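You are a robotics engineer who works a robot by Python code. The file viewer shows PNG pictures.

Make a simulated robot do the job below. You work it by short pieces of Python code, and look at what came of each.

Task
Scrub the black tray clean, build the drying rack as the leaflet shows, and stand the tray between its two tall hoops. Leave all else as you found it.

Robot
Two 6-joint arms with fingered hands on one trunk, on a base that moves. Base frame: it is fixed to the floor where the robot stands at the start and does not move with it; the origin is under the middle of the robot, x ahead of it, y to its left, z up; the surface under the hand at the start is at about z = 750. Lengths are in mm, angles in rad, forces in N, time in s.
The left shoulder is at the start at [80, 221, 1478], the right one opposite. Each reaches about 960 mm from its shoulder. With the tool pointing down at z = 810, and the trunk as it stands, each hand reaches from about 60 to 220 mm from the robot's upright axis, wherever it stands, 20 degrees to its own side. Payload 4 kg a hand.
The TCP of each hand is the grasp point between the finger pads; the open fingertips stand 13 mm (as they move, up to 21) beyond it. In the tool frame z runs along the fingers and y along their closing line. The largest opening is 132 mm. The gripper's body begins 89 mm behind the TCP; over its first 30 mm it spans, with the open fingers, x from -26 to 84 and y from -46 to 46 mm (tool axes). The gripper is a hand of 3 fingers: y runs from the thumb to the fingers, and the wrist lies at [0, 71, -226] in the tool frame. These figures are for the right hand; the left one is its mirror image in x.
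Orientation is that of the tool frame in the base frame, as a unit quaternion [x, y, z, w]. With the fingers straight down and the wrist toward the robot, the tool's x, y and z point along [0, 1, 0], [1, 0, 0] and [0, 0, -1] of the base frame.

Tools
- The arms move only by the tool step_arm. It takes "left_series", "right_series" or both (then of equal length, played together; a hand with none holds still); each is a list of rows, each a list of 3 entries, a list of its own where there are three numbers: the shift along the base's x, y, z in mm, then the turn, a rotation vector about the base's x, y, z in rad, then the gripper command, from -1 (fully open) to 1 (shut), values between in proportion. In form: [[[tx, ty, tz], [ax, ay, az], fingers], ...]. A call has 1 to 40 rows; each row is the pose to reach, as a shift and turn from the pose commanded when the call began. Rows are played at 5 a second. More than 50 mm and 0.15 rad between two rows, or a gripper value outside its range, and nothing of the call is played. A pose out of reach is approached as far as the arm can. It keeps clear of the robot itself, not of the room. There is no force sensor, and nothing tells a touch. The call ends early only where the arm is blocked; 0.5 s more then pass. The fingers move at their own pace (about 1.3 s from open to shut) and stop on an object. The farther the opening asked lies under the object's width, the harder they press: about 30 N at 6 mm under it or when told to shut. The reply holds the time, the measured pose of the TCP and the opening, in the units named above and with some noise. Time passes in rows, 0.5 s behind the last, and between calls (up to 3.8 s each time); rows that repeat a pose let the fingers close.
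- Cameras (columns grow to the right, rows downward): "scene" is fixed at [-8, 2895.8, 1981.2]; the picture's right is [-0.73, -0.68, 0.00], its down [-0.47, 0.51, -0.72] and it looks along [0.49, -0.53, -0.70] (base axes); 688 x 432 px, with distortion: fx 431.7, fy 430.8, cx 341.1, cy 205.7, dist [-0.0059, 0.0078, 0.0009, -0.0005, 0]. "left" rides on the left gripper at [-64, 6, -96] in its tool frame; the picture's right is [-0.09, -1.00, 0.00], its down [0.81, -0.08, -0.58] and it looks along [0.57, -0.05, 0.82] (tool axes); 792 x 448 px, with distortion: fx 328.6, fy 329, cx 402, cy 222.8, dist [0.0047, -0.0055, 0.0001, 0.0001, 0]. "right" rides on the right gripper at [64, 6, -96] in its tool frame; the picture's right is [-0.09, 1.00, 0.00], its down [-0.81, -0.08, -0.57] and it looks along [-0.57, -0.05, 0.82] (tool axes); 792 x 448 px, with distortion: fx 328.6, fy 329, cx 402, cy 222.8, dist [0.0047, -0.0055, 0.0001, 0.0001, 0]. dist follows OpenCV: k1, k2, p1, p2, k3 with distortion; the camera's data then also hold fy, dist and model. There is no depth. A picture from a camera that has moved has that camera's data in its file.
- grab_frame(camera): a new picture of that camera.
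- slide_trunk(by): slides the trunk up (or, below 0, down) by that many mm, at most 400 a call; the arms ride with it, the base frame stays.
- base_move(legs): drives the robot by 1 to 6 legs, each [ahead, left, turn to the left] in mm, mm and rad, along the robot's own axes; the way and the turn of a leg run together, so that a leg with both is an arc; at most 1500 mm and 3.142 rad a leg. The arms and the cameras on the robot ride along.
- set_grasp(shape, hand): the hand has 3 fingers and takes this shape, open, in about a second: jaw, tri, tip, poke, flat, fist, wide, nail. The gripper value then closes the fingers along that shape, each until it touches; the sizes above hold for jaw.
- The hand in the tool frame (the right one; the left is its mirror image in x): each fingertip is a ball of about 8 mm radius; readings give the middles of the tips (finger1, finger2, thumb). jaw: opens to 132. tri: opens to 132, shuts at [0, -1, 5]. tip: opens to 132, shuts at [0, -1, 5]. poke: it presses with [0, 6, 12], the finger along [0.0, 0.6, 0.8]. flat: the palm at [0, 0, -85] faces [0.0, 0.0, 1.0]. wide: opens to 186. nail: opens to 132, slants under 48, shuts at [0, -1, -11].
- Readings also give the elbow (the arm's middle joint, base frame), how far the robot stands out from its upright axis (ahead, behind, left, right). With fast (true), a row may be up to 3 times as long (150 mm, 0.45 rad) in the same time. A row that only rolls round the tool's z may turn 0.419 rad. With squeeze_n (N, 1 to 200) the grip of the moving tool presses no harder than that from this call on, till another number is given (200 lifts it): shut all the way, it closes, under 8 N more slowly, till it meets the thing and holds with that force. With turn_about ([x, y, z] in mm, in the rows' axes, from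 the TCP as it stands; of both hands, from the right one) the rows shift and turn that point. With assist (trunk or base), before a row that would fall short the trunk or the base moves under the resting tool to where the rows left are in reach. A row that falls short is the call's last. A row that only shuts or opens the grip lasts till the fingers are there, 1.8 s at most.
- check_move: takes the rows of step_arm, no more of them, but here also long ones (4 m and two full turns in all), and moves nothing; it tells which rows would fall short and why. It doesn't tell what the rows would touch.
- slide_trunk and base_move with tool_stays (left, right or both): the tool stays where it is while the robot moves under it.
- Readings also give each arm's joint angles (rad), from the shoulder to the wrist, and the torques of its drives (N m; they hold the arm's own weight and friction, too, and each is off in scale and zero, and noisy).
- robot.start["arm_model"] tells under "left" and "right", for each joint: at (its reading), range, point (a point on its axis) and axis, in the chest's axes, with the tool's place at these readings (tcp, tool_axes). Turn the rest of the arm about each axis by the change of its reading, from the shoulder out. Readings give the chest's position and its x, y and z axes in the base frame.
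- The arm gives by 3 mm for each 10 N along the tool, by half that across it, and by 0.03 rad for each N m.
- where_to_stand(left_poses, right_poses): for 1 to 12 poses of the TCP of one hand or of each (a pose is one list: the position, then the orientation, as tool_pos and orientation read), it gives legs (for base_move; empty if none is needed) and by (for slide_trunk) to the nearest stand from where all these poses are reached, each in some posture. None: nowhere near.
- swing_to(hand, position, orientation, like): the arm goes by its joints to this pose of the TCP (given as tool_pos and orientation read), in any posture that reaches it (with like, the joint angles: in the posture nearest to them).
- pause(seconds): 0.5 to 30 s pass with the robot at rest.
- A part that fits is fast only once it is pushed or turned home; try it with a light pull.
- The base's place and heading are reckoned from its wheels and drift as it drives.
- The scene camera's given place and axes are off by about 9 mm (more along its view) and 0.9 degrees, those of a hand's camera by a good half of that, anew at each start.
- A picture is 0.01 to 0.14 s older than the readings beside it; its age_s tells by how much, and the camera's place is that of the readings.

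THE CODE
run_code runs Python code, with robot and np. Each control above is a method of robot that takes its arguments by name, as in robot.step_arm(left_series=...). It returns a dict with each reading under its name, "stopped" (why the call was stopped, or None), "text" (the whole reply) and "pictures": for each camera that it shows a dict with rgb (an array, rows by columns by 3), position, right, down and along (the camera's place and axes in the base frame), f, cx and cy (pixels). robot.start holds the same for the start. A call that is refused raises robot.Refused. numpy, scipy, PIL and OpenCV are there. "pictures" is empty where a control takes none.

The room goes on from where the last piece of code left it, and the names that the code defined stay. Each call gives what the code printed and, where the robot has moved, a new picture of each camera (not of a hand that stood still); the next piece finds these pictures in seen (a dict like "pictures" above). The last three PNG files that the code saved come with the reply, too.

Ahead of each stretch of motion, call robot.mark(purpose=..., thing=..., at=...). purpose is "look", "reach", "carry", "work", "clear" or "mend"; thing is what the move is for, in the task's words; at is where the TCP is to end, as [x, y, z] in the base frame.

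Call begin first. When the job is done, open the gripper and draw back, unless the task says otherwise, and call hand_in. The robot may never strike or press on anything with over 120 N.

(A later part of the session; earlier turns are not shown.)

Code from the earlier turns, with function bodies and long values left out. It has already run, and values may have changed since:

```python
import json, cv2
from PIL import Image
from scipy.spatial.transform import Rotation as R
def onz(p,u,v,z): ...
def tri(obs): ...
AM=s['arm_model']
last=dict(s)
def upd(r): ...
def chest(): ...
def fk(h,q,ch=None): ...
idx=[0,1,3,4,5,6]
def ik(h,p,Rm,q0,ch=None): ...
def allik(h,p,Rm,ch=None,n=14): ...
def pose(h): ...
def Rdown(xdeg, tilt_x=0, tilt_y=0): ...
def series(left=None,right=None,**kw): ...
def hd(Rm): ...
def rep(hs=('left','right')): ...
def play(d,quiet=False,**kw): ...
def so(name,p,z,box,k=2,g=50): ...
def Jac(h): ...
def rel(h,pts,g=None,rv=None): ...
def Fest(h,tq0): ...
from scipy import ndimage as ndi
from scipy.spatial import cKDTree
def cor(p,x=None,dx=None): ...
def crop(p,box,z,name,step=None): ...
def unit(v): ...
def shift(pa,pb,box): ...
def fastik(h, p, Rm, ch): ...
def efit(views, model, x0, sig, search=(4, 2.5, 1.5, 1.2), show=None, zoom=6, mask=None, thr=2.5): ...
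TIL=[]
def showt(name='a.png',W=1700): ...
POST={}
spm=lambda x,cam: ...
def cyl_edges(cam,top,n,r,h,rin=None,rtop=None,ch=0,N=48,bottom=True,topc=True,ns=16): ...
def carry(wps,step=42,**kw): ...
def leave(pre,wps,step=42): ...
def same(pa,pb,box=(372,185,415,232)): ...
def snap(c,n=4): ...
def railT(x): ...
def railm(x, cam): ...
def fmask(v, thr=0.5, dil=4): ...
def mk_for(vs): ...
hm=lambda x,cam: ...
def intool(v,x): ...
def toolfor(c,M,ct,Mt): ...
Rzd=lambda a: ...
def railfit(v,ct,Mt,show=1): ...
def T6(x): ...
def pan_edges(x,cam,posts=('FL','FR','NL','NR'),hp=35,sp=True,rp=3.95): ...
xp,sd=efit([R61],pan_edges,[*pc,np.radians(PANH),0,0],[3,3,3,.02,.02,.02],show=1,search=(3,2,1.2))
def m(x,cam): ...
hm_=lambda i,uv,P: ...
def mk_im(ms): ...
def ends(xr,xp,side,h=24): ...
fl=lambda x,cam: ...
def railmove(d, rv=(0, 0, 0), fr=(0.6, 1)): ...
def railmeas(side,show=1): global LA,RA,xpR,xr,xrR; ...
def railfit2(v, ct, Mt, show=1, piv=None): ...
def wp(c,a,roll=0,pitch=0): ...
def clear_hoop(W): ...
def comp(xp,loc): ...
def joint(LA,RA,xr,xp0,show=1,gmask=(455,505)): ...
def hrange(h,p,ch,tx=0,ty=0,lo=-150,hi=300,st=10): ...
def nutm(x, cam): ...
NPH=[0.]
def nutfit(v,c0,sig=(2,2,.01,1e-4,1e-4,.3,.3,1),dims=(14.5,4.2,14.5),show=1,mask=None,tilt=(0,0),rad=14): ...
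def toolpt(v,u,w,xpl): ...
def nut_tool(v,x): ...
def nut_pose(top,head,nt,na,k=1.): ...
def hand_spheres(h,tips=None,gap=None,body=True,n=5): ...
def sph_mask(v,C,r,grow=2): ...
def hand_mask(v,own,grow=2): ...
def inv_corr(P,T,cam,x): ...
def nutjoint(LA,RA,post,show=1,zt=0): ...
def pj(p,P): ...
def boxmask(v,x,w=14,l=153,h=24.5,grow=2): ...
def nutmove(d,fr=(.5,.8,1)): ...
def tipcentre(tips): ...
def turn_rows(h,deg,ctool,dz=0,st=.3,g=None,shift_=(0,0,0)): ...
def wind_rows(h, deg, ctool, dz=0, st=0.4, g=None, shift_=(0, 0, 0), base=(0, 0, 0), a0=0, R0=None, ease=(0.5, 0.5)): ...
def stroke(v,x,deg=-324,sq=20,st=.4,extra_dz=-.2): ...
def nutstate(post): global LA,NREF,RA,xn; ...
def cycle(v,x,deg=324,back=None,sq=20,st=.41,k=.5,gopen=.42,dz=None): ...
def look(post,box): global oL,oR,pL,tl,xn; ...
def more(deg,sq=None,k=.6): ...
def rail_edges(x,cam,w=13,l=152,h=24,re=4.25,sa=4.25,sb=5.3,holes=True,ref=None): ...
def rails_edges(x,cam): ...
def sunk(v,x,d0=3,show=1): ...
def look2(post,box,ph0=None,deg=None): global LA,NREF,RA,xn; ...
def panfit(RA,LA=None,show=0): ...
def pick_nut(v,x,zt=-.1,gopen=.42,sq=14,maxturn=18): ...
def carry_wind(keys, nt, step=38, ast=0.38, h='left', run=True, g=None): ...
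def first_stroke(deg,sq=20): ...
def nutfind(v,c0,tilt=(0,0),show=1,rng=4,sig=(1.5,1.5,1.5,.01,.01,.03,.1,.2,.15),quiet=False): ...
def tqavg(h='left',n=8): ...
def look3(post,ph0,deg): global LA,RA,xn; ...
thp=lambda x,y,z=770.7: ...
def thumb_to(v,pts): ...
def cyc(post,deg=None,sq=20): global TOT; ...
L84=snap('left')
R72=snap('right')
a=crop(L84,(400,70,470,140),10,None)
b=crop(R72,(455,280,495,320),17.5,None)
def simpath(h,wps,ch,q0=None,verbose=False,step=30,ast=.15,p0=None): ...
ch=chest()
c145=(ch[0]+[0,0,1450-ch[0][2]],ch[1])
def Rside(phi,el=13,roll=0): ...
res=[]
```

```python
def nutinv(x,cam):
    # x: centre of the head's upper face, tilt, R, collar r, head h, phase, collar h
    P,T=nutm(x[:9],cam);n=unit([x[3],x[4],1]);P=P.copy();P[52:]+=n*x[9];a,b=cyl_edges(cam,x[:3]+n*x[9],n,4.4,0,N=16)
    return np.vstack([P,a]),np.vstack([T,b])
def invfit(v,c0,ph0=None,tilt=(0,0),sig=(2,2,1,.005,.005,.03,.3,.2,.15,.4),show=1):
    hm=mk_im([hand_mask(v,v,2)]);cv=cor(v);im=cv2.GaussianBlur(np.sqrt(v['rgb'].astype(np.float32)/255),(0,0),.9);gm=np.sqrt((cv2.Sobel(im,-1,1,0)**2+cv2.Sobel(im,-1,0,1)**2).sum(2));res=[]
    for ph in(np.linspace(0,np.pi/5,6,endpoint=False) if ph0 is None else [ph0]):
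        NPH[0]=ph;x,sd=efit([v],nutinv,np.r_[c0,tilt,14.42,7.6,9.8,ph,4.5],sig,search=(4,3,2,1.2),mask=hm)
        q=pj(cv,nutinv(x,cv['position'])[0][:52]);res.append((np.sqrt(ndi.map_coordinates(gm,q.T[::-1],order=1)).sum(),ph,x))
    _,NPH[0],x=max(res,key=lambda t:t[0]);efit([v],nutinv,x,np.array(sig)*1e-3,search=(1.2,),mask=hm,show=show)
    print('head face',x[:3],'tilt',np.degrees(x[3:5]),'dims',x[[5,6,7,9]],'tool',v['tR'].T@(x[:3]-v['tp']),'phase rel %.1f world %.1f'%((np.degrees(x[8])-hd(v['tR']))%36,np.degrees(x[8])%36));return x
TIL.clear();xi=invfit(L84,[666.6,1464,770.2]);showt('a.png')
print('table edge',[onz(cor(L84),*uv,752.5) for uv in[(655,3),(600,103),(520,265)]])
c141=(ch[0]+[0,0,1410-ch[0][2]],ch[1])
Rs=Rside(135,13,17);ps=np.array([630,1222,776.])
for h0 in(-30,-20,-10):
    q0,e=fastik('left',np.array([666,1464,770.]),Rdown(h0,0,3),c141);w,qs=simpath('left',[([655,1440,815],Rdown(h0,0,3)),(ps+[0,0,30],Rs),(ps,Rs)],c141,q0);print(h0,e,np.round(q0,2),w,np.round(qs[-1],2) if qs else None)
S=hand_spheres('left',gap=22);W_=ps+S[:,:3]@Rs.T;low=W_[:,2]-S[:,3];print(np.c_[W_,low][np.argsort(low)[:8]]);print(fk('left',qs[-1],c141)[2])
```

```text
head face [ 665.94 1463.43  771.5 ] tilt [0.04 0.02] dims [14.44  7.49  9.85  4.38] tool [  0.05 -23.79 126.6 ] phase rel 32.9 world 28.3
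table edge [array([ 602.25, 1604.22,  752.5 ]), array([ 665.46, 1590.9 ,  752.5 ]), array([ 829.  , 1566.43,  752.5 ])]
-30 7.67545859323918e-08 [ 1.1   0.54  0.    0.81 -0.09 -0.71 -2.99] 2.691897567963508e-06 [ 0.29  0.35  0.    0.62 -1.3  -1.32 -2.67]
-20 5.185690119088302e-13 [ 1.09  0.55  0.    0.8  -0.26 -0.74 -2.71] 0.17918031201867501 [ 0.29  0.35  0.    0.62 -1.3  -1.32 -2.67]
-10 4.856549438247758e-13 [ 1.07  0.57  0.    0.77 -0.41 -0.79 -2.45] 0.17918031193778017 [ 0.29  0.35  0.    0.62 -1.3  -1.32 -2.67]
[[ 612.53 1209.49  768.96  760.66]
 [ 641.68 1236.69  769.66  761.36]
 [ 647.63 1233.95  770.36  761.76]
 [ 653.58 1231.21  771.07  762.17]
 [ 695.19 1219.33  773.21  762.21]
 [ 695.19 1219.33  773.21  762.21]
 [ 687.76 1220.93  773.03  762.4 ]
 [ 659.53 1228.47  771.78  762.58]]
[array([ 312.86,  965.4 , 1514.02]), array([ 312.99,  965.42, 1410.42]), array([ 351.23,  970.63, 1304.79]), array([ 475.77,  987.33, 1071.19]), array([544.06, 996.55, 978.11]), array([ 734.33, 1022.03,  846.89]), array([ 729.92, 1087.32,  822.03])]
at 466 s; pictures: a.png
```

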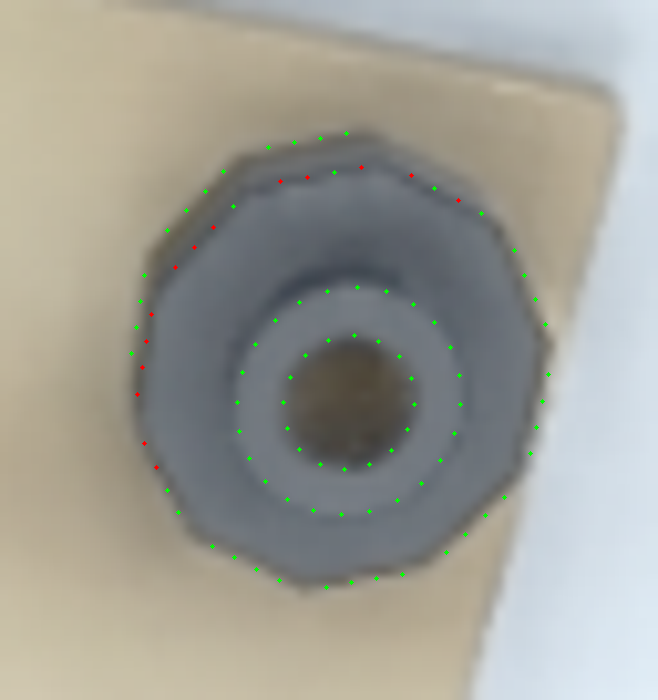

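```python
robot.mark(purpose='mend',thing='nut',at=[666.,1464.,774.])
upd(robot.slide_trunk(by=-177,tool_stays='left'));snap('left');rep()
Rg=Rdown(-9,0,3);e=xi[:3]+[0,0,30]-Rg@[2.2,2.6,0]
carry([(e+[0,-3,25],Rg,.45),(e,Rg,.42)],step=40)
L85=snap('left');TIL.clear();xi=invfit(L85,xi[:3],ph0=xi[8]);showt('a.png')
```

```text
left [ 663.14 1439.83  898.02] head -4.5 z [-0.002, 0.002, -1.0] gap 0.0 q [1.021, 0.412, 0.0, 1.391, -0.414, -1.232, -2.491] tq [-0.8, 17.51, -0.33, 6.93, -0.14, 0.1, 0.0]
right [537.6 558.5 878. ] head -108.4 z [0.111, 0.356, -0.928] gap 131.9 q [0.003, -0.489, 0.0, 2.243, 0.222, -1.007, -2.89] tq [-0.42, 0.6, 0.65, 10.62, 0.18, 0.56, -0.16]
left [ 665.9 1465.1  802.9] head -8.9 z [-0.01, -0.051, -0.999] gap 37.9 q [1.07, 0.518, 0.0, 0.949, -0.375, -0.918, -2.494] tq [-1.04, 18.25, -0.3, 6.43, -0.17, 0.16, -0.07]
head face [ 665.63 1463.26  771.29] tilt [-0.06  0.01] dims [14.42  7.48  9.72  4.66] tool [ 1.05  0.5  29.98] phase rel 2.5 world 29.4
at 471 s; pictures: scene, right, left, a.png
```

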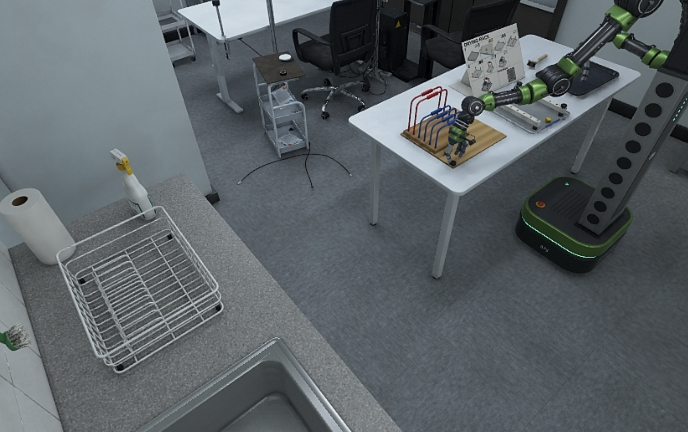

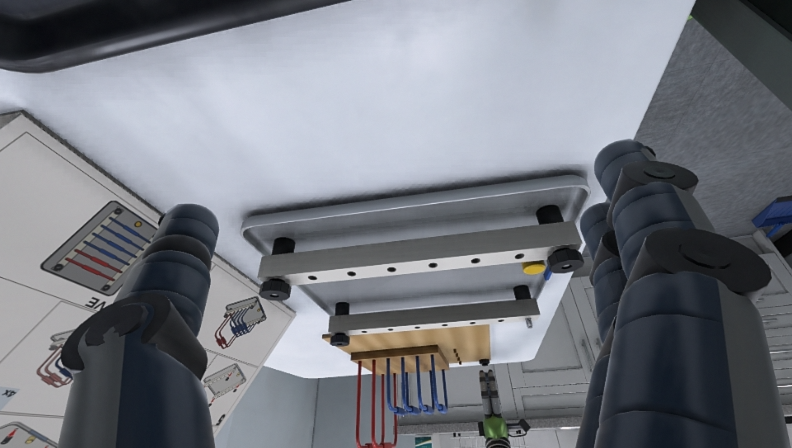

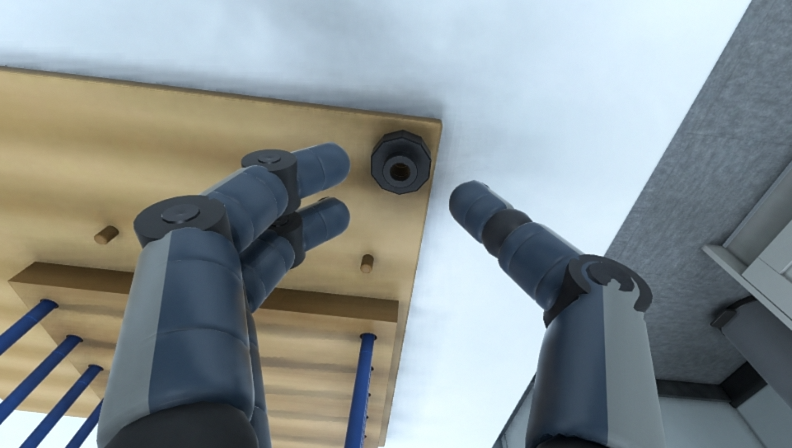

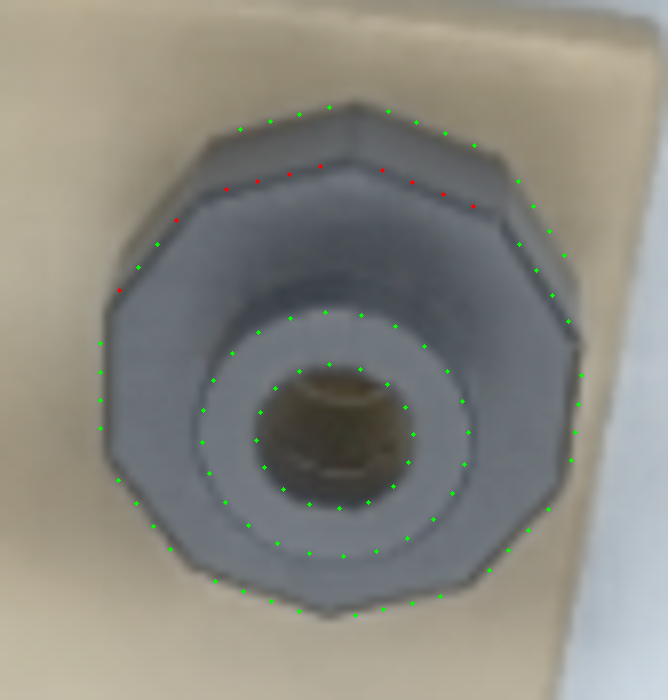

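```python
v=L85;dv=xi[:3]-v['tR']@[2.2,2.6,1.9]-v['tp'];print(dv);tq=np.array(last['left_joint torques'])
play(rel('left',[dv*[1,1,.55],dv*[1,1,.9],dv],g=[.45,.48,.5]));print('F',Fest('left',tq)[0])
L86=snap('left');R73=snap('right');TIL.clear();xi=invfit(L86,xi[:3],ph0=xi[8]);crop(L86,(300,120,500,270),6,'a.png');print(L86['tips'])
```

```text
[ -1.13   0.76 -28.15]
left [ 665.5 1466.1  773.4] head -8.9 z [-0.01, -0.051, -0.999] gap 32.5 q [1.073, 0.55, 0.0, 0.81, -0.408, -0.817, -2.442] tq [-0.3, 18.74, -0.59, 5.85, -0.18, 0.18, -0.11]
F [ 0.   -1.95  1.43]
head face [ 666.35 1464.14  771.12] tilt [ 0.14 -0.04] dims [14.41  7.5   9.84  4.52] tool [2.42 2.72 1.72] phase rel 2.0 world 29.0
[[-12.1  24.7   4.9]
 [ 11.6  24.5   5.2]
 [  0.3 -25.1   3.6]]
at 472 s; pictures: scene, left, a.png
```

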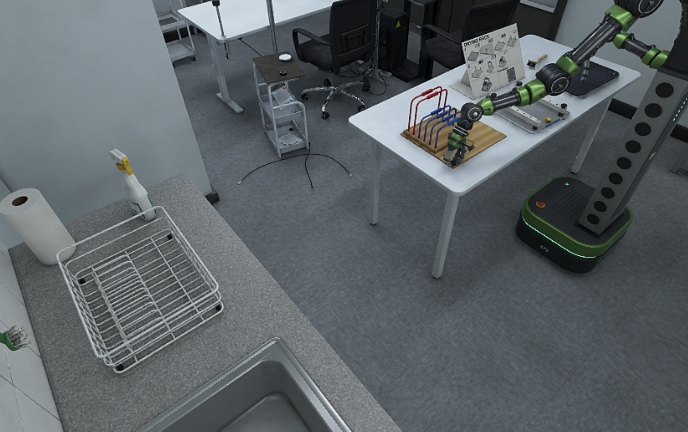

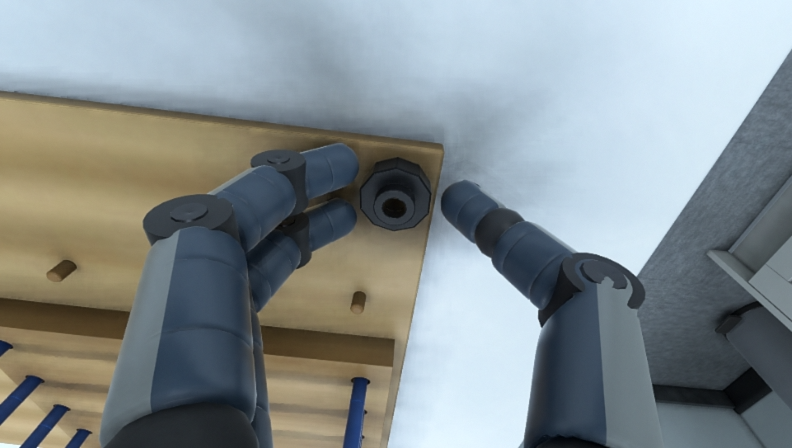

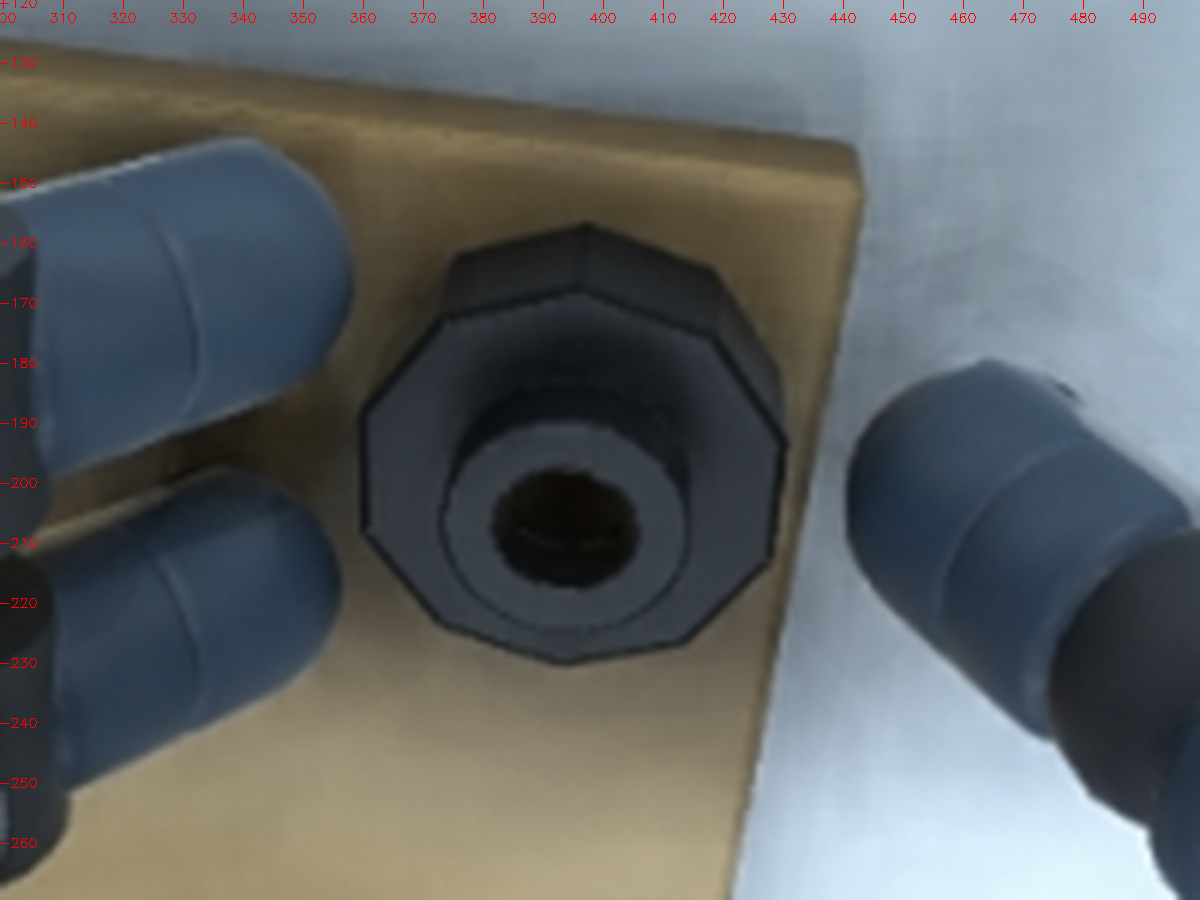

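```python
play(rel('left',[[0,0,-.7],[0,0,-.7]],g=[.6,1]),squeeze_n=8);print(last['left_fingertips'])
play(rel('left',[[0,0,4],[0,-1,12]]));print(last['left_fingertips'])
L87=snap('left');TIL.clear();xi=invfit(L87,L87['tp']+L87['tR']@[2.4,2.7,1.2],ph0=xi[8],sig=(2,2,1.5,.06,.06,.03,.1,.2,.15,.1));showt('a.png')
```

```text
left [ 665.8 1466.2  773. ] head -8.9 z [-0.01, -0.051, -0.999] gap 22.7 q [1.073, 0.552, 0.0, 0.805, -0.41, -0.815, -2.442] tq [-0.77, 18.02, 0.13, 5.87, -0.03, 0.06, -0.09]
[[-11.8, 17.9, 4.9], [11.4, 20.2, 4.9], [-0.1, -19.2, 3.7]]
left [ 665.4 1465.5  785.5] head -8.9 z [-0.01, -0.051, -0.999] gap 21.1 q [1.073, 0.531, 0.0, 0.876, -0.393, -0.859, -2.466] tq [-1.01, 17.65, -0.56, 6.36, -0.03, 0.06, -0.12]
[[-11.8, 17.9, 4.9], [11.4, 20.2, 4.9], [-0.1, -18.6, 4.1]]
head face [ 665.17 1463.36  781.89] tilt [ 1.12 -1.26] dims [14.41  7.61  9.86  4.42] tool [2.83 3.01 2.8 ] phase rel 4.1 world 31.2
at 474 s; pictures: scene, left, a.png
```

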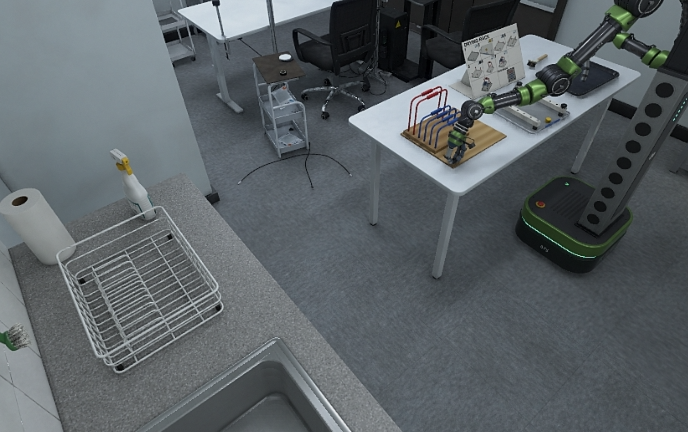

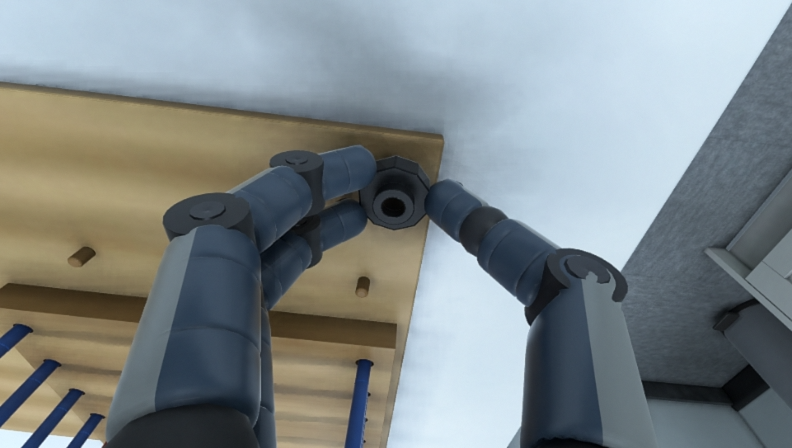

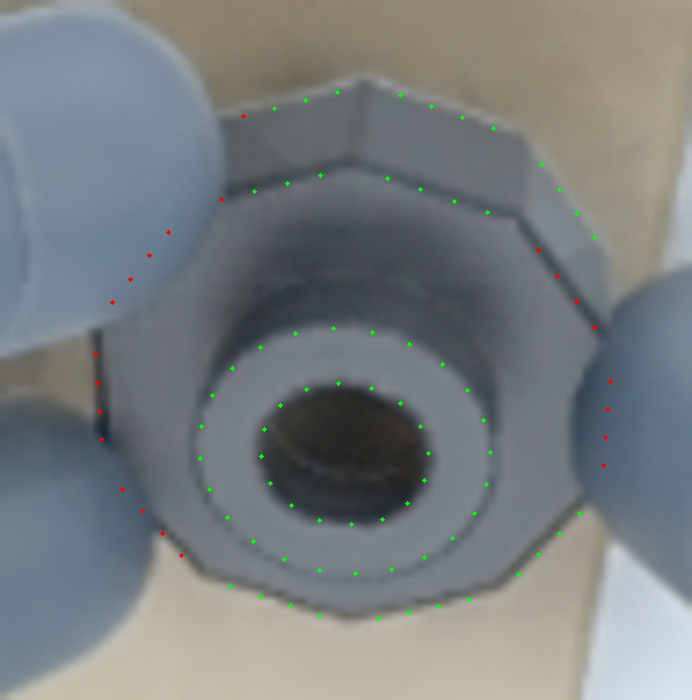

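```python
U=np.array([np.cos(np.radians(80.4)),np.sin(np.radians(80.4)),0]);V=np.array([U[1],-U[0],0])
def hoop_pts(c,u,top,foot,rc=20,half=100,grip=True,ds=5):
    # c: middle (x,y); returns points with radii
    c=np.r_[c[:2],0];P=[]
    for s in(1,-1):
        for z in np.arange(foot,top-rc,ds): P.append([*(c+s*half*u+[0,0,z]),3.2])
        for a in np.linspace(0,np.pi/2,7): P.append([*(c+s*(half-rc+rc*np.cos(a))*u+[0,0,top-rc+rc*np.sin(a)]),3.2])
    for s in np.arange(-half+rc,half-rc+1,ds): P.append([*(c+s*u+[0,0,top]),8.5 if abs(s)<=32 and grip else 3.2])
    return np.array(P)
HB=[np.array([745.3,1240,0])+100*U+35.3*i*V for i in range(6)]
def box_pts(c,u,v,a,b,z,ds=6): return np.array([[*(np.r_[c[:2],0]+s*u+t*v+[0,0,z]),0] for s in np.linspace(-a,a,int(2*a/ds)+2) for t in np.linspace(-b,b,int(2*b/ds)+2)])
def obstacles(stock=range(6),placed=()):
    O=[hoop_pts(HB[i],U,880.5 if i<4 else 952,778) for i in stock]
    O.append(box_pts((HB[0]+HB[5])/2,U,V,118,104,778.7));cp,Mp_=T6(xp)
    O+=[box_pts(cp+Mp_@[0,s*100,0],Mp_[:,0],Mp_[:,1],152,13,805.5) for s in(1,-1)]
    O.append(np.array([[*POST[k][:2],812,15] for k in POST]));O.append(np.array([[*(np.array([693,1275,0])+45*i*U)[:2],768,3.5] for i in range(4)]))
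    O+=list(placed);return np.vstack(O)
def clearance(h,wps,O,gap=22,p0=None,n=10,tipsphere=True,floor=761):
    S=hand_spheres(h,gap=gap);p,Rm=pose(h) if p0 is None else p0;out=[];tree=cKDTree(O[:,:3])
    for w in wps:
        p1=np.array(w[0],float);R1=Rm if w[1] is None else w[1];rv=R.from_matrix(R1@Rm.T).as_rotvec();best=(1e9,);lowest=1e9
        for t in np.arange(1,n+1)/n:
            W_=p+(p1-p)*t+S[:,:3]@(R.from_rotvec(rv*t).as_matrix()@Rm).T;d,j=tree.query(W_,k=6);c=(d-O[j,3]).min(1)-S[:,3];i=c.argmin()
            if c[i]<best[0]: best=(round(c[i],1),round(t,1),np.round(S[i,:3]).tolist(),np.round(O[j[i,0],:3]).tolist())
            lowest=min(lowest,(W_[:,2]-S[:,3]).min()-floor)
        out.append((best,round(lowest,1)));p,Rm=p1,R1
    for o in out: print(o)
    return min(o[0][0] for o in out)
nh=L87['tR'].T@(xi[:3]-L87['tp']);nax=L87['tR'].T@unit([xi[3],xi[4],1]);hc=nh-4.9*nax
Rs=Rside(135,14,20);spot=np.array([630,1220,761+13.3+1.2+6]);ps=spot-Rs@hc;p,R0_=pose('left')
mid=lambda t:R.from_rotvec(R.from_matrix(Rs@R0_.T).as_rotvec()*t).as_matrix()@R0_
wps=[([645,1410,805],mid(.08),1),([626,1300,812],mid(.55),1),(ps+[0,8,14],Rs,1),(ps,Rs,1)]
clearance('left',wps,obstacles());dd=series(left=wps,step=36,astep=.13);print(len(dd['left_series']),robot.check_move(**dd)['text'])
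```

```text
((np.float64(45.1), np.float64(0.3), [12.0, 18.0, 5.0], [716.0, 1408.0, 768.0]), np.float64(12.9))
((np.float64(15.0), np.float64(1.0), [30.0, 6.0, -135.0], [746.0, 1246.0, 875.0]), np.float64(29.9))
((np.float64(-0.4), np.float64(0.4), [0.0, -20.0, -108.0], [745.0, 1240.0, 860.0]), np.float64(22.3))
((np.float64(15.5), np.float64(0.7), [0.0, -46.0, -46.0], [727.0, 1225.0, 779.0]), np.float64(8.3))
15 every row is in reach
left fingertips at the last pose, as now bent (base frame): [[624.0, 1212.0, 802.0], [621.0, 1201.0, 781.0], [650.0, 1229.0, 779.0]]
at 474 s; pictures: scene
```

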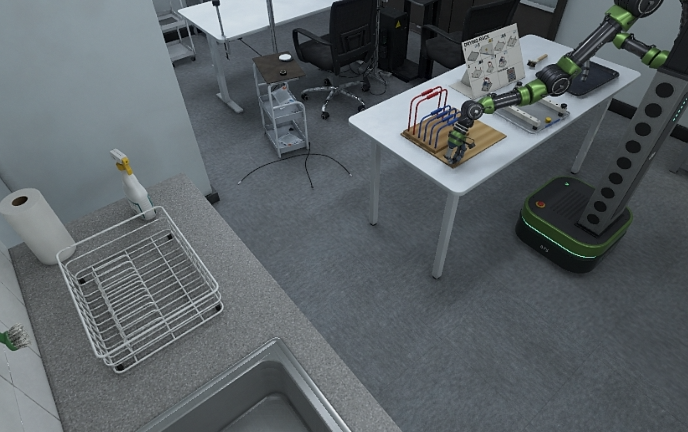

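```python
spot=np.array([629,1208,761+13.3+1.2+6]);ps=spot-Rs@hc
wps=[([645,1410,802],mid(.02),1),([626,1275,808],mid(.3),1),([626,1215,804],mid(.7),1),(ps+[0,2,8],Rs,1),(ps,Rs,1)]
cl=clearance('left',wps,obstacles());dd=series(left=wps,step=38,astep=.135);t=robot.check_move(**dd)['text'];print(len(dd['left_series']),t)
if cl>15 and t.startswith('every'):
    play(dd);L88=snap('left');R74=snap('right')
```

```text
((np.float64(44.6), np.float64(0.3), [12.0, 18.0, 5.0], [716.0, 1408.0, 768.0]), np.float64(12.5))
((np.float64(47.0), np.float64(1.0), [30.0, 6.0, -135.0], [747.0, 1250.0, 878.0]), np.float64(28.3))
((np.float64(22.6), np.float64(0.6), [0.0, -20.0, -108.0], [746.0, 1243.0, 870.0]), np.float64(25.1))
((np.float64(23.4), np.float64(1.0), [0.0, -46.0, -46.0], [727.0, 1225.0, 779.0]), np.float64(16.3))
((np.float64(23.1), np.float64(0.6), [0.0, -46.0, -46.0], [727.0, 1225.0, 779.0]), np.float64(8.3))
16 every row is in reach
left fingertips at the last pose, as now bent (base frame): [[623.0, 1200.0, 802.0], [620.0, 1189.0, 781.0], [649.0, 1217.0, 779.0]]
left [ 638.2 1202.7  785.7] head -100.9 z [-0.69, 0.681, -0.246] gap 20.9 q [0.248, 0.291, 0.0, 0.784, -1.211, -1.361, -2.794] tq [-0.94, 13.03, -0.14, 4.35, -0.71, -0.69, -0.16]
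at 478 s; pictures: scene, left
```

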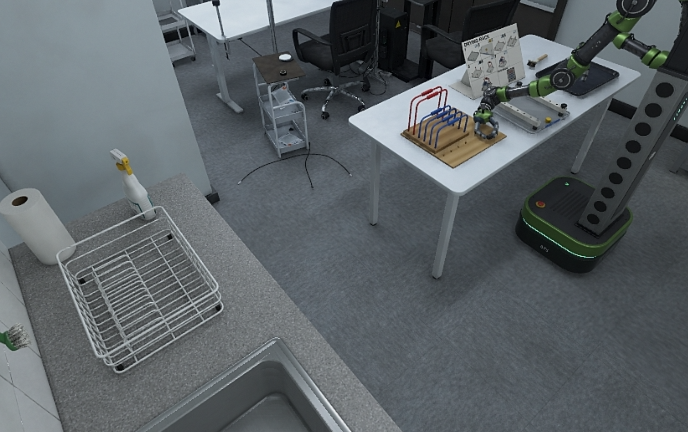

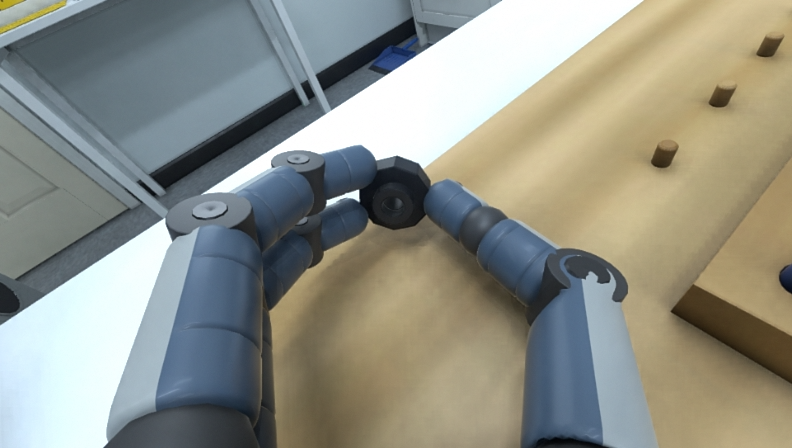

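```python
def nut_cloud(face,n,ph_dir):
    u=unit(ph_dir-n*(n@ph_dir));w=np.cross(n,u);a=np.arange(10)*np.pi/5;ring=14.42*(np.outer(np.cos(a),u)+np.outer(np.sin(a),w));return np.vstack([face+ring,face-9.8*n+ring])
vd=L87['tR'].T@np.array([np.cos(xi[8]),np.sin(xi[8]),0])
C=nut_cloud(L88['tp']+L88['tR']@nh,L88['tR']@nax,L88['tR']@vd);print(np.sort(C[:,2])[:4],shift(L87,L88,(372,185,415,225)),L88['tp'])
print('peg feet',[onz(cor(L88),*uv,761) for uv in[(661,162),(720,102),(766,52)]],'block corner',onz(cor(L88),672,311,761))
gapz=C[:,2].min()-761.0;print(gapz);tq=np.array(last['left_joint torques'])
play(rel('left',[[0,0,-gapz*.6],[0,0,-gapz+.3]]));print('F',Fest('left',tq)[0]);L89=snap('left');crop(L89,(300,120,500,270),6,'a.png');print(L89['tp'],shift(L87,L89,(372,185,415,225)))
```

```text
Traceback (most recent call last):
  File "code202", line 5, in <module>
    C=nut_cloud(L88['tp']+L88['tR']@nh,L88['tR']@nax,L88['tR']@vd);print(np.sort(C[:,2])[:4],shift(L87,L88,(372,185,415,225)),L88['tp'])
                                                                                             ~~~~~^^^^^^^^^^^^^^^^^^^^^^^^^^^
  File "code63", line 3, in shift
    _,W=cv2.findTransformECC(a,b,np.eye(2,3,dtype=np.float32),cv2.MOTION_TRANSLATION,(3,200,1e-6),None,5);return W[:,2]
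        ~~~~~~~~~~~~~~~~~~~~^^^^^^^^^^^^^^^^^^^^^^^^^^^^^^^^^^^^^^^^^^^^^^^^^^^^^^^^^^^^^^^^^^^^^^^^^^^^^
cv2.error: OpenCV(4.12.0) /io/opencv/modules/video/src/ecc.cpp:589: error: (-7:Iterations do not converge) The algorithm stopped before its convergence. The correlation is going to be minimized. Images may be uncorrelated or non-overlapped in function 'findTransformECC'
at 478 s; pictures: none, as the robot has not moved
```

```python
print(np.sort(C[:,2])[:4],L88['tp'])
print('peg feet',[onz(cor(L88),*uv,761) for uv in[(661,162),(720,102),(766,52)]],'block corner',onz(cor(L88),672,311,761))
gapz=C[:,2].min()-761.0;print(gapz);tq=np.array(last['left_joint torques'])
assert 3<gapz<11
play(rel('left',[[0,0,-gapz*.6],[0,0,-gapz+.3]]));print('F',Fest('left',tq)[0]);L89=snap('left')
Image.fromarray(np.hstack([crop(L88,(330,130,470,260),5,None),crop(L89,(330,130,470,260),5,None)])).save('a.png');print(L89['tp'],L89['tips'])
```

```text
[766.08 766.56 768.51 768.99] [ 639.   1203.36  784.28]
peg feet [array([ 705.52, 1285.63,  761.  ]), array([ 714.27, 1334.09,  761.  ]), array([ 722.13, 1382.66,  761.  ])] block corner [ 727.06 1221.53  761.  ]
5.083499977044312
left [ 639.2 1202.4  782.4] head -100.9 z [-0.69, 0.681, -0.246] gap 20.9 q [0.25, 0.304, 0.0, 0.749, -1.215, -1.353, -2.773] tq [-0.68, 13.66, -0.28, 4.43, -0.7, -0.68, -0.2]
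F [-0.53 -0.94 -0.26]
[ 637.68 1203.98  779.96] [[-11.6  16.8   4.5]
 [ 11.4  20.2   4.9]
 [ -0.1 -18.6   4.1]]
at 479 s; pictures: scene, left, a.png
```

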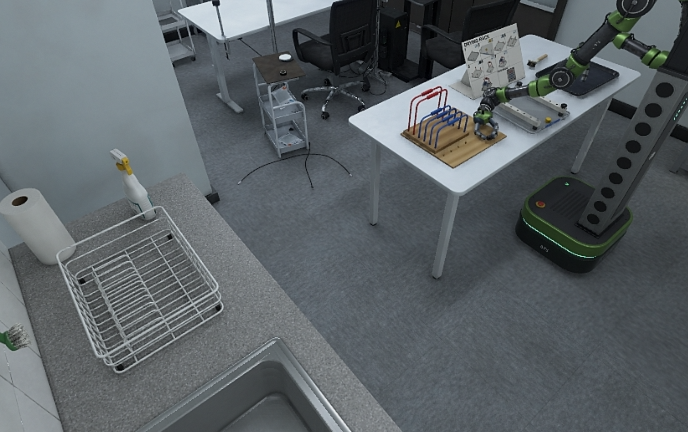

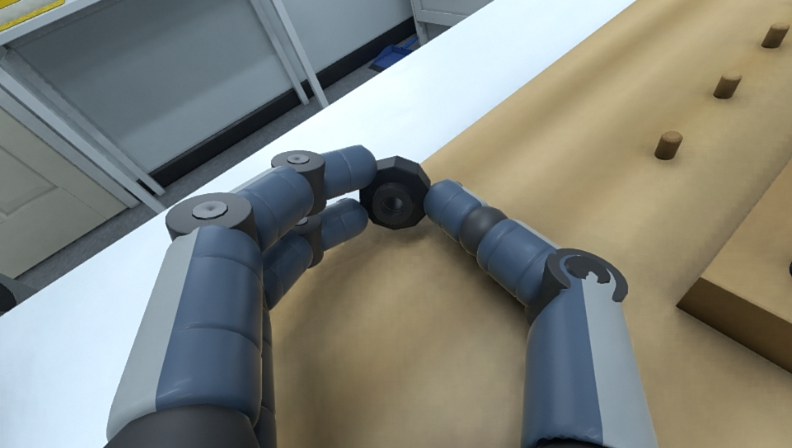

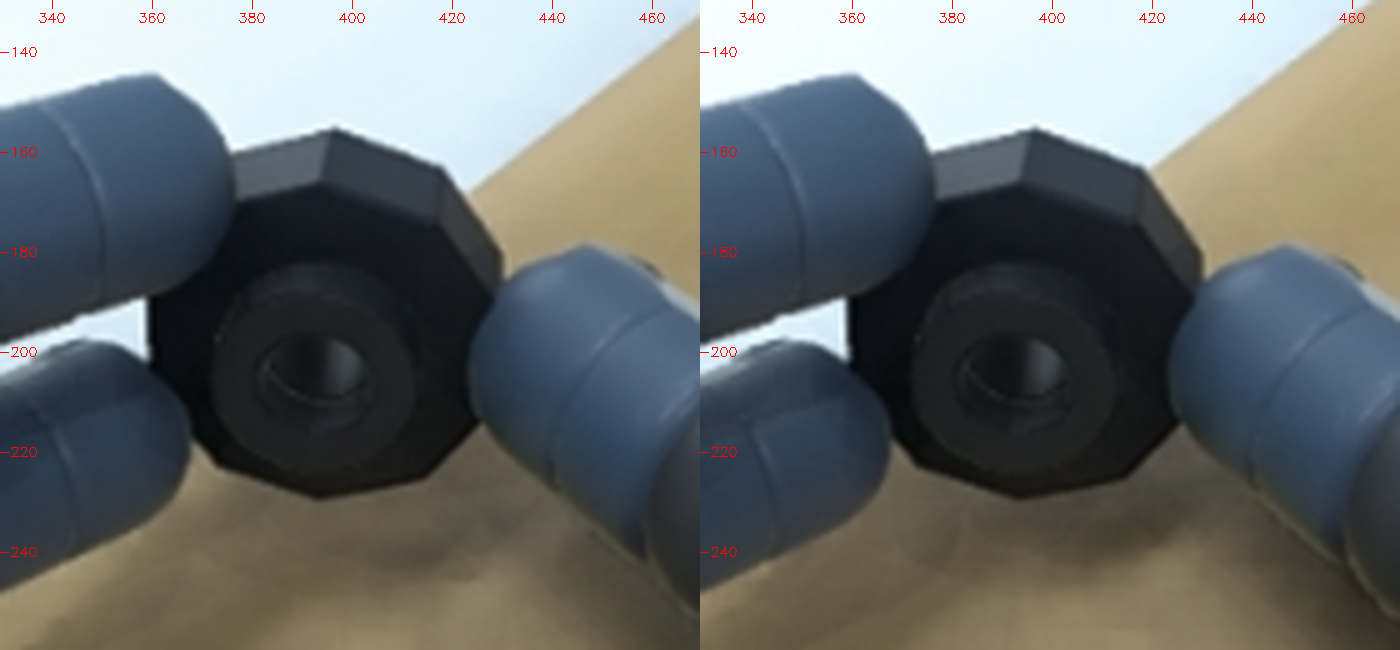

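```python
play(rel('left',[[0,0,-.5],[0,0,0],[0,0,1.5]],g=[.6,.45,.36]));L90=snap('left');crop(L90,(300,130,500,290),6,'a.png')
```

```text
left [ 638.8 1202.2  782.5] head -100.8 z [-0.687, 0.683, -0.248] gap 42.2 q [0.25, 0.302, 0.0, 0.756, -1.213, -1.354, -2.775] tq [-1.16, 12.12, -0.41, 4.54, -0.57, -0.82, -0.28]
at 481 s; pictures: scene, left, a.png
```

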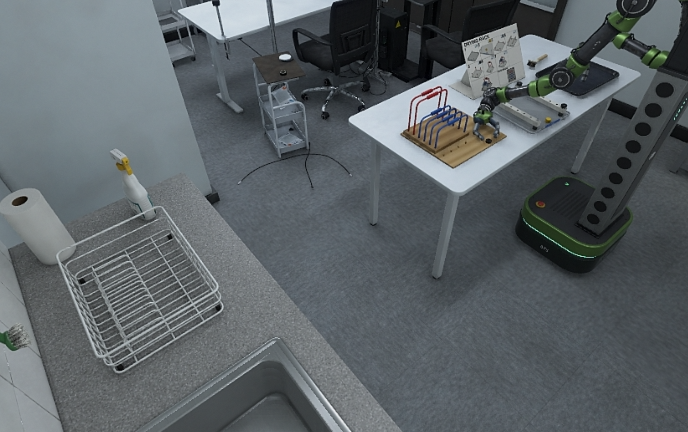

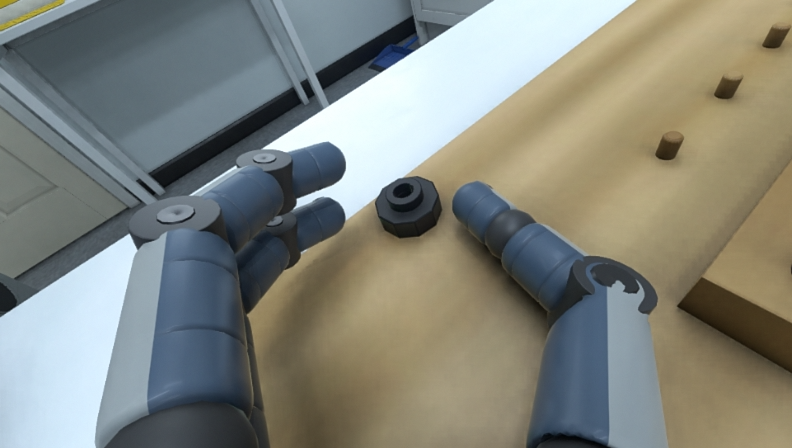

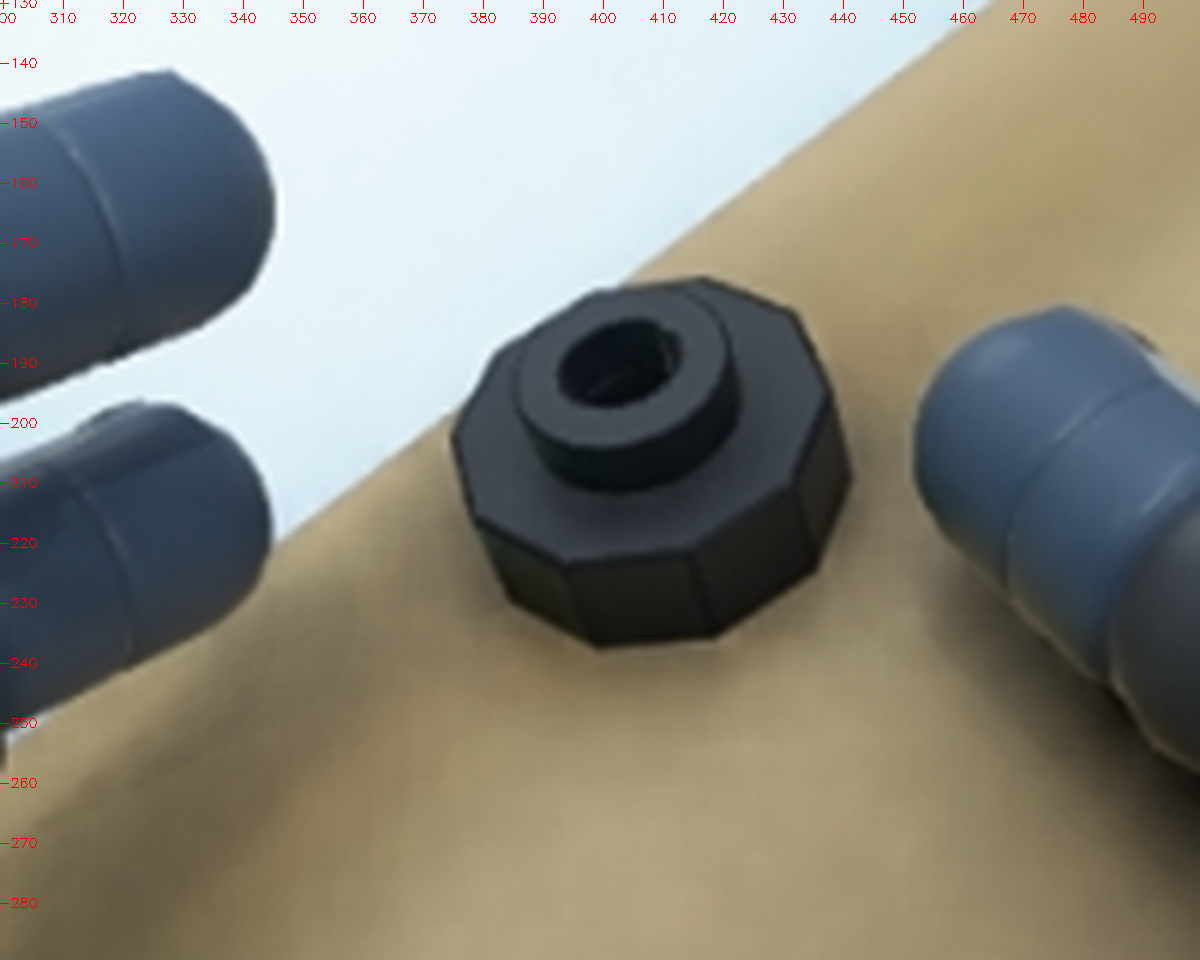

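```python
TIL.clear();c0=onz(cor(L90),406.5,199.5,770.6);print(c0);xi=invfit(L90,c0,sig=(2,2,2,.005,.005,.03,.1,.1,.15,.1));showt('a.png')
tips=L90['tp']+(L90['tips']+[1.5,1.5,0])@L90['tR'].T;print(tips,L90['tR'])
print('edge',[onz(cor(L90),*uv,xi[2]-9.8) for uv in[(350,217),(440,148),(560,57)]])
```

```text
[ 631.16 1210.12  770.6 ]
head face [ 627.76 1212.36  767.7 ] tilt [-0.3   0.24] dims [14.4   7.64  9.86  4.63] tool [ 8.62 -2.48 15.55] phase rel 29.5 world 0.6
[[ 612.95 1193.17  798.6 ]
 [ 611.   1183.48  776.62]
 [ 655.05 1223.94  768.7 ]] [[-0.08 -0.72 -0.69]
 [-0.4  -0.61  0.68]
 [-0.91  0.33 -0.25]]
edge [array([ 602.91, 1195.66,  757.9 ]), array([ 612.66, 1255.58,  757.9 ]), array([ 629.88, 1357.12,  757.9 ])]
at 481 s; pictures: a.png
```

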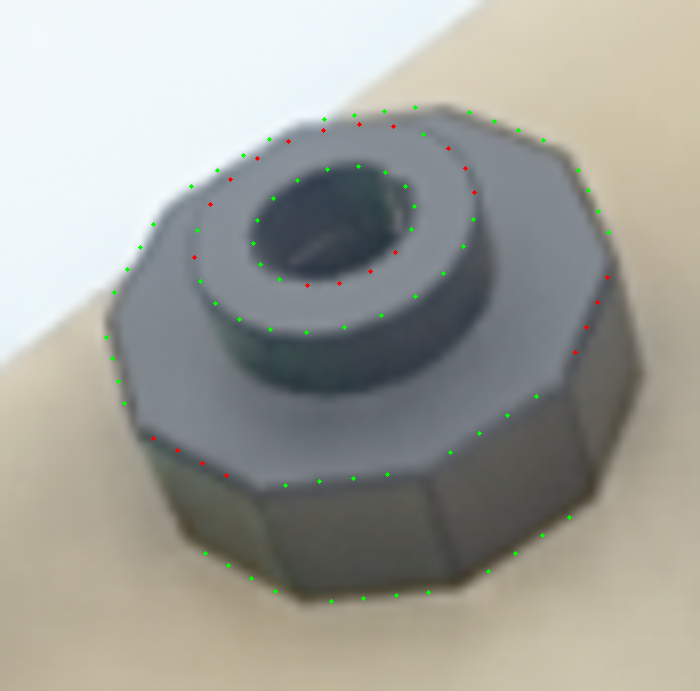

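```python
pa=unit([12,40.1,2]);pm=np.array([7.5,1.,4.])
def Rpinch(az,ang):
    # pinch line level at azimuth az (finger -> thumb); ang: 0 = hand level, 90 = straight down, >90 leaning back
    a=-np.array([np.cos(np.radians(az)),np.sin(np.radians(az)),0]);f=np.array([-np.sin(np.radians(az)),np.cos(np.radians(az)),0])
    zt=unit(np.array([0,0,1.])-pa*pa[2]);z=f*np.cos(np.radians(ang))+np.array([0,0,-1.])*np.sin(np.radians(ang))
    return np.stack([a,z,np.cross(a,z)],1)@np.stack([pa,zt,np.cross(pa,zt)],1).T
Rq=Rpinch(52.5,15);print(np.degrees(R.from_matrix(Rq@L90['tR'].T).as_rotvec()))
tgt=xi[:3]+[0,0,-9.8+8+2.2]-Rq@pm;dv=tgt-L90['tp'];rv=R.from_matrix(Rq@L90['tR'].T).as_rotvec();print(dv)
clearance('left',[(tgt,Rq)],obstacles(),gap=38,floor=xi[2]-9.8)
dd=rel('left',[dv*.5+[0,0,1],dv],g=[.38,.42],rv=[rv*.55,rv]);t=robot.check_move(**dd)['text'];print(t)
Rv=Rpinch(52.5,107);print(hd(Rv),Rv[:,2],simpath('left',[(tgt,Rq),(tgt+[0,0,15],Rpinch(52.5,50)),(tgt+[0,0,8],Rv)],chest()))
```

```text
[ 1.43 -2.21 10.9 ]
[-6.01 10.1  -4.43]
((np.float64(13.0), np.float64(1.0), [0.0, -45.0, -58.0], [727.0, 1225.0, 779.0]), np.float64(0.7))
every row is in reach
left fingertips at the last pose, as now bent (base frame): [[611.0, 1199.0, 797.0], [611.0, 1190.0, 775.0], [647.0, 1237.0, 769.0]]
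-54.92913068043692 [ 0.2  -0.22 -0.96] (None, [array([ 0.32,  0.59,  0.  ,  0.21, -1.23, -1.35, -2.45]), array([ 0.47,  0.08,  0.  ,  1.42, -0.73, -1.25, -2.9 ])])
at 481 s; pictures: scene
```

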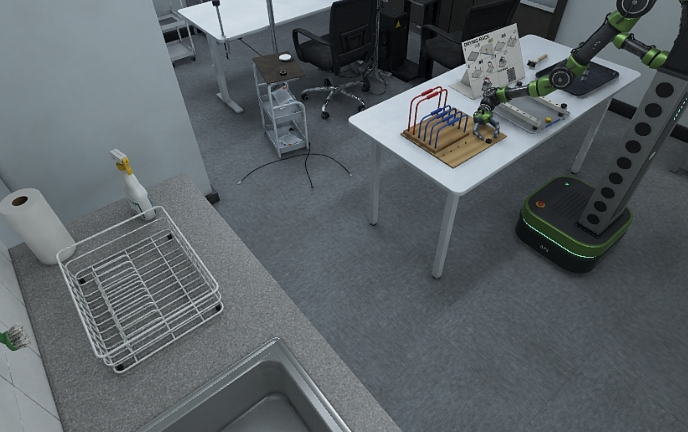

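```python
Rq=Rpinch(47,16);tgt=xi[:3]+[0,0,-9.8+8+2.2]-Rq@pm;dv=tgt-L90['tp'];rv=R.from_matrix(Rq@L90['tR'].T).as_rotvec();print(dv,np.degrees(rv))
clearance('left',[(tgt,Rq)],obstacles(),gap=38,floor=xi[2]-9.8)
Rv=Rpinch(100,107);print(hd(Rv),simpath('left',[(tgt,Rq),(tgt+[10,-10,15],Rpinch(62,50)),(tgt+[20,-20,8],Rv)],chest()))
dd=rel('left',[dv*.5+[0,0,1],dv],g=[.38,.42],rv=[rv*.55,rv]);t=robot.check_move(**dd)['text'];print(t)
assert t.startswith('every');tq=np.array(last['left_joint torques'])
play(dd);L91=snap('left');TIL.clear();xi=invfit(L91,xi[:3],ph0=xi[8],sig=(2,2,2,.005,.005,.03,.1,.1,.15,.1));showt('a.png')
tips=L91['tp']+(L91['tips']+[1.5,1.5,0])@L91['tR'].T;print(tips-xi[:3])
```

```text
[-5.99  9.84 -4.4 ] [ 0.6  -2.97  5.43]
((np.float64(16.5), np.float64(0.8), [0.0, -50.0, -48.0], [727.0, 1225.0, 779.0]), np.float64(0.7))
-7.429130680436922 (np.float64(0.253192704693217), [array([ 0.3 ,  0.37,  0.  ,  0.62, -1.22, -1.35, -2.65]), array([ 0.45,  0.16,  0.  ,  1.32, -0.75, -1.36, -2.75]), array([ 0.7 , -0.2 ,  0.  ,  1.76, -0.51, -0.94, -1.95])])
every row is in reach
left fingertips at the last pose, as now bent (base frame): [[609.0, 1201.0, 797.0], [609.0, 1191.0, 775.0], [650.0, 1236.0, 769.0]]
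left [ 632.7 1213.1  780.4] head -89.7 z [-0.737, 0.62, -0.269] gap 38.7 q [0.291, 0.356, 0.0, 0.667, -1.216, -1.374, -2.679] tq [-0.48, 13.44, -0.39, 3.88, -0.69, -0.65, -0.18]
head face [ 627.85 1211.54  768.44] tilt [-0.28  0.22] dims [14.41  7.62  9.89  4.54] tool [9.53 0.87 5.11] phase rel 18.5 world 0.7
[[-18.67 -11.07  25.81]
 [-18.56 -20.37   4.44]
 [ 19.21  20.91  -0.47]]
at 482 s; pictures: scene, left, a.png
```

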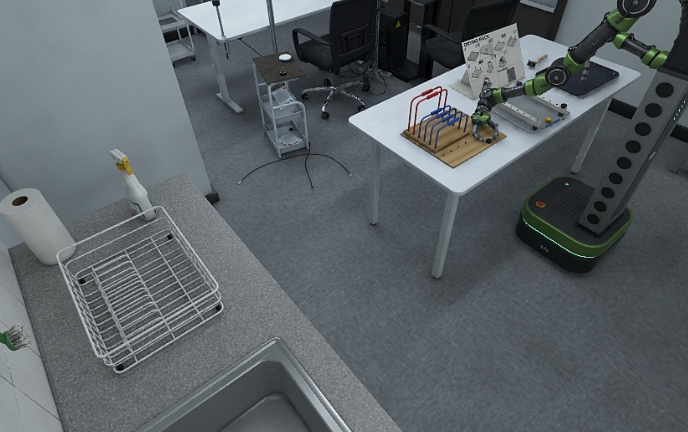

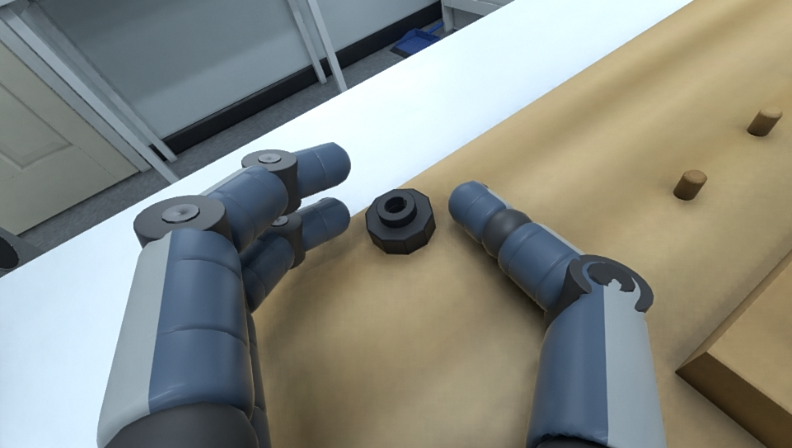

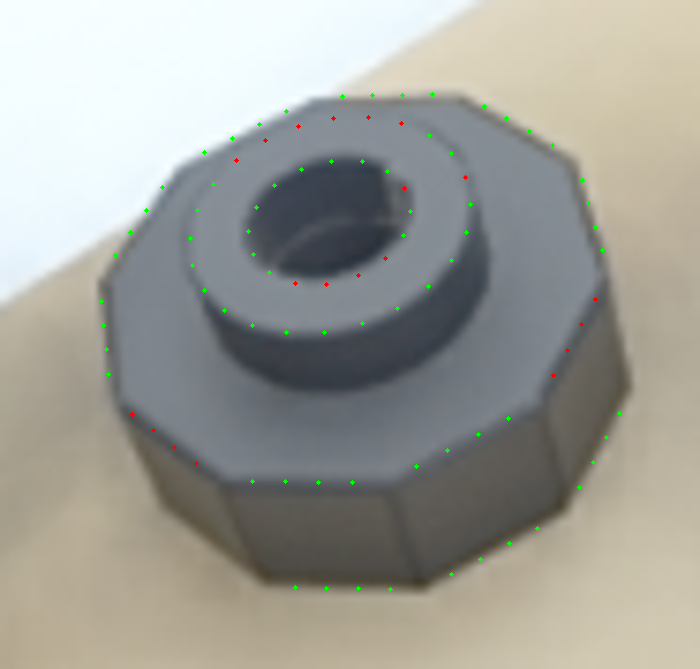

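```python
f_=np.array([-np.sin(np.radians(47)),np.cos(np.radians(47)),0]);rv=-f_*np.radians(1.7)
print(np.cross(rv,tips[1]-tips[2]))
tq=np.array(last['left_joint torques'])
play(rel('left',[[-.3,-.3,-2.4],[-.3,-.3,-4.]],g=[.5,.55],rv=[rv,rv]));print('F',Fest('left',tq)[0])
L92=snap('left');TIL.clear();xi=invfit(L92,xi[:3],ph0=xi[8],sig=(2,2,2,.005,.005,.03,.1,.1,.15,.1));crop(L92,(300,130,500,290),6,'a.png')
tips=L92['tp']+(L92['tips']+[1.5,1.5,0])@L92['tR'].T;print(tips-xi[:3])
```

```text
[-0.1  -0.11 -1.66]
left [ 632.8 1212.4  774. ] head -87.1 z [-0.731, 0.626, -0.27] gap 28.9 q [0.288, 0.368, 0.0, 0.625, -1.237, -1.367, -2.627] tq [-0.84, 13.26, -0.45, 4.06, -0.57, -0.75, -0.19]
F [ 0.1   1.2  -0.26]
head face [ 626.03 1212.78  767.39] tilt [-0.31  0.11] dims [14.41  7.63  9.86  4.6 ] tool [5.19 2.63 4.69] phase rel 15.0 world 35.9
[[-12.58  -7.15  19.38]
 [-13.24 -16.6   -2.6 ]
 [ 16.34  14.81  -0.75]]
at 483 s; pictures: scene, left, a.png
```

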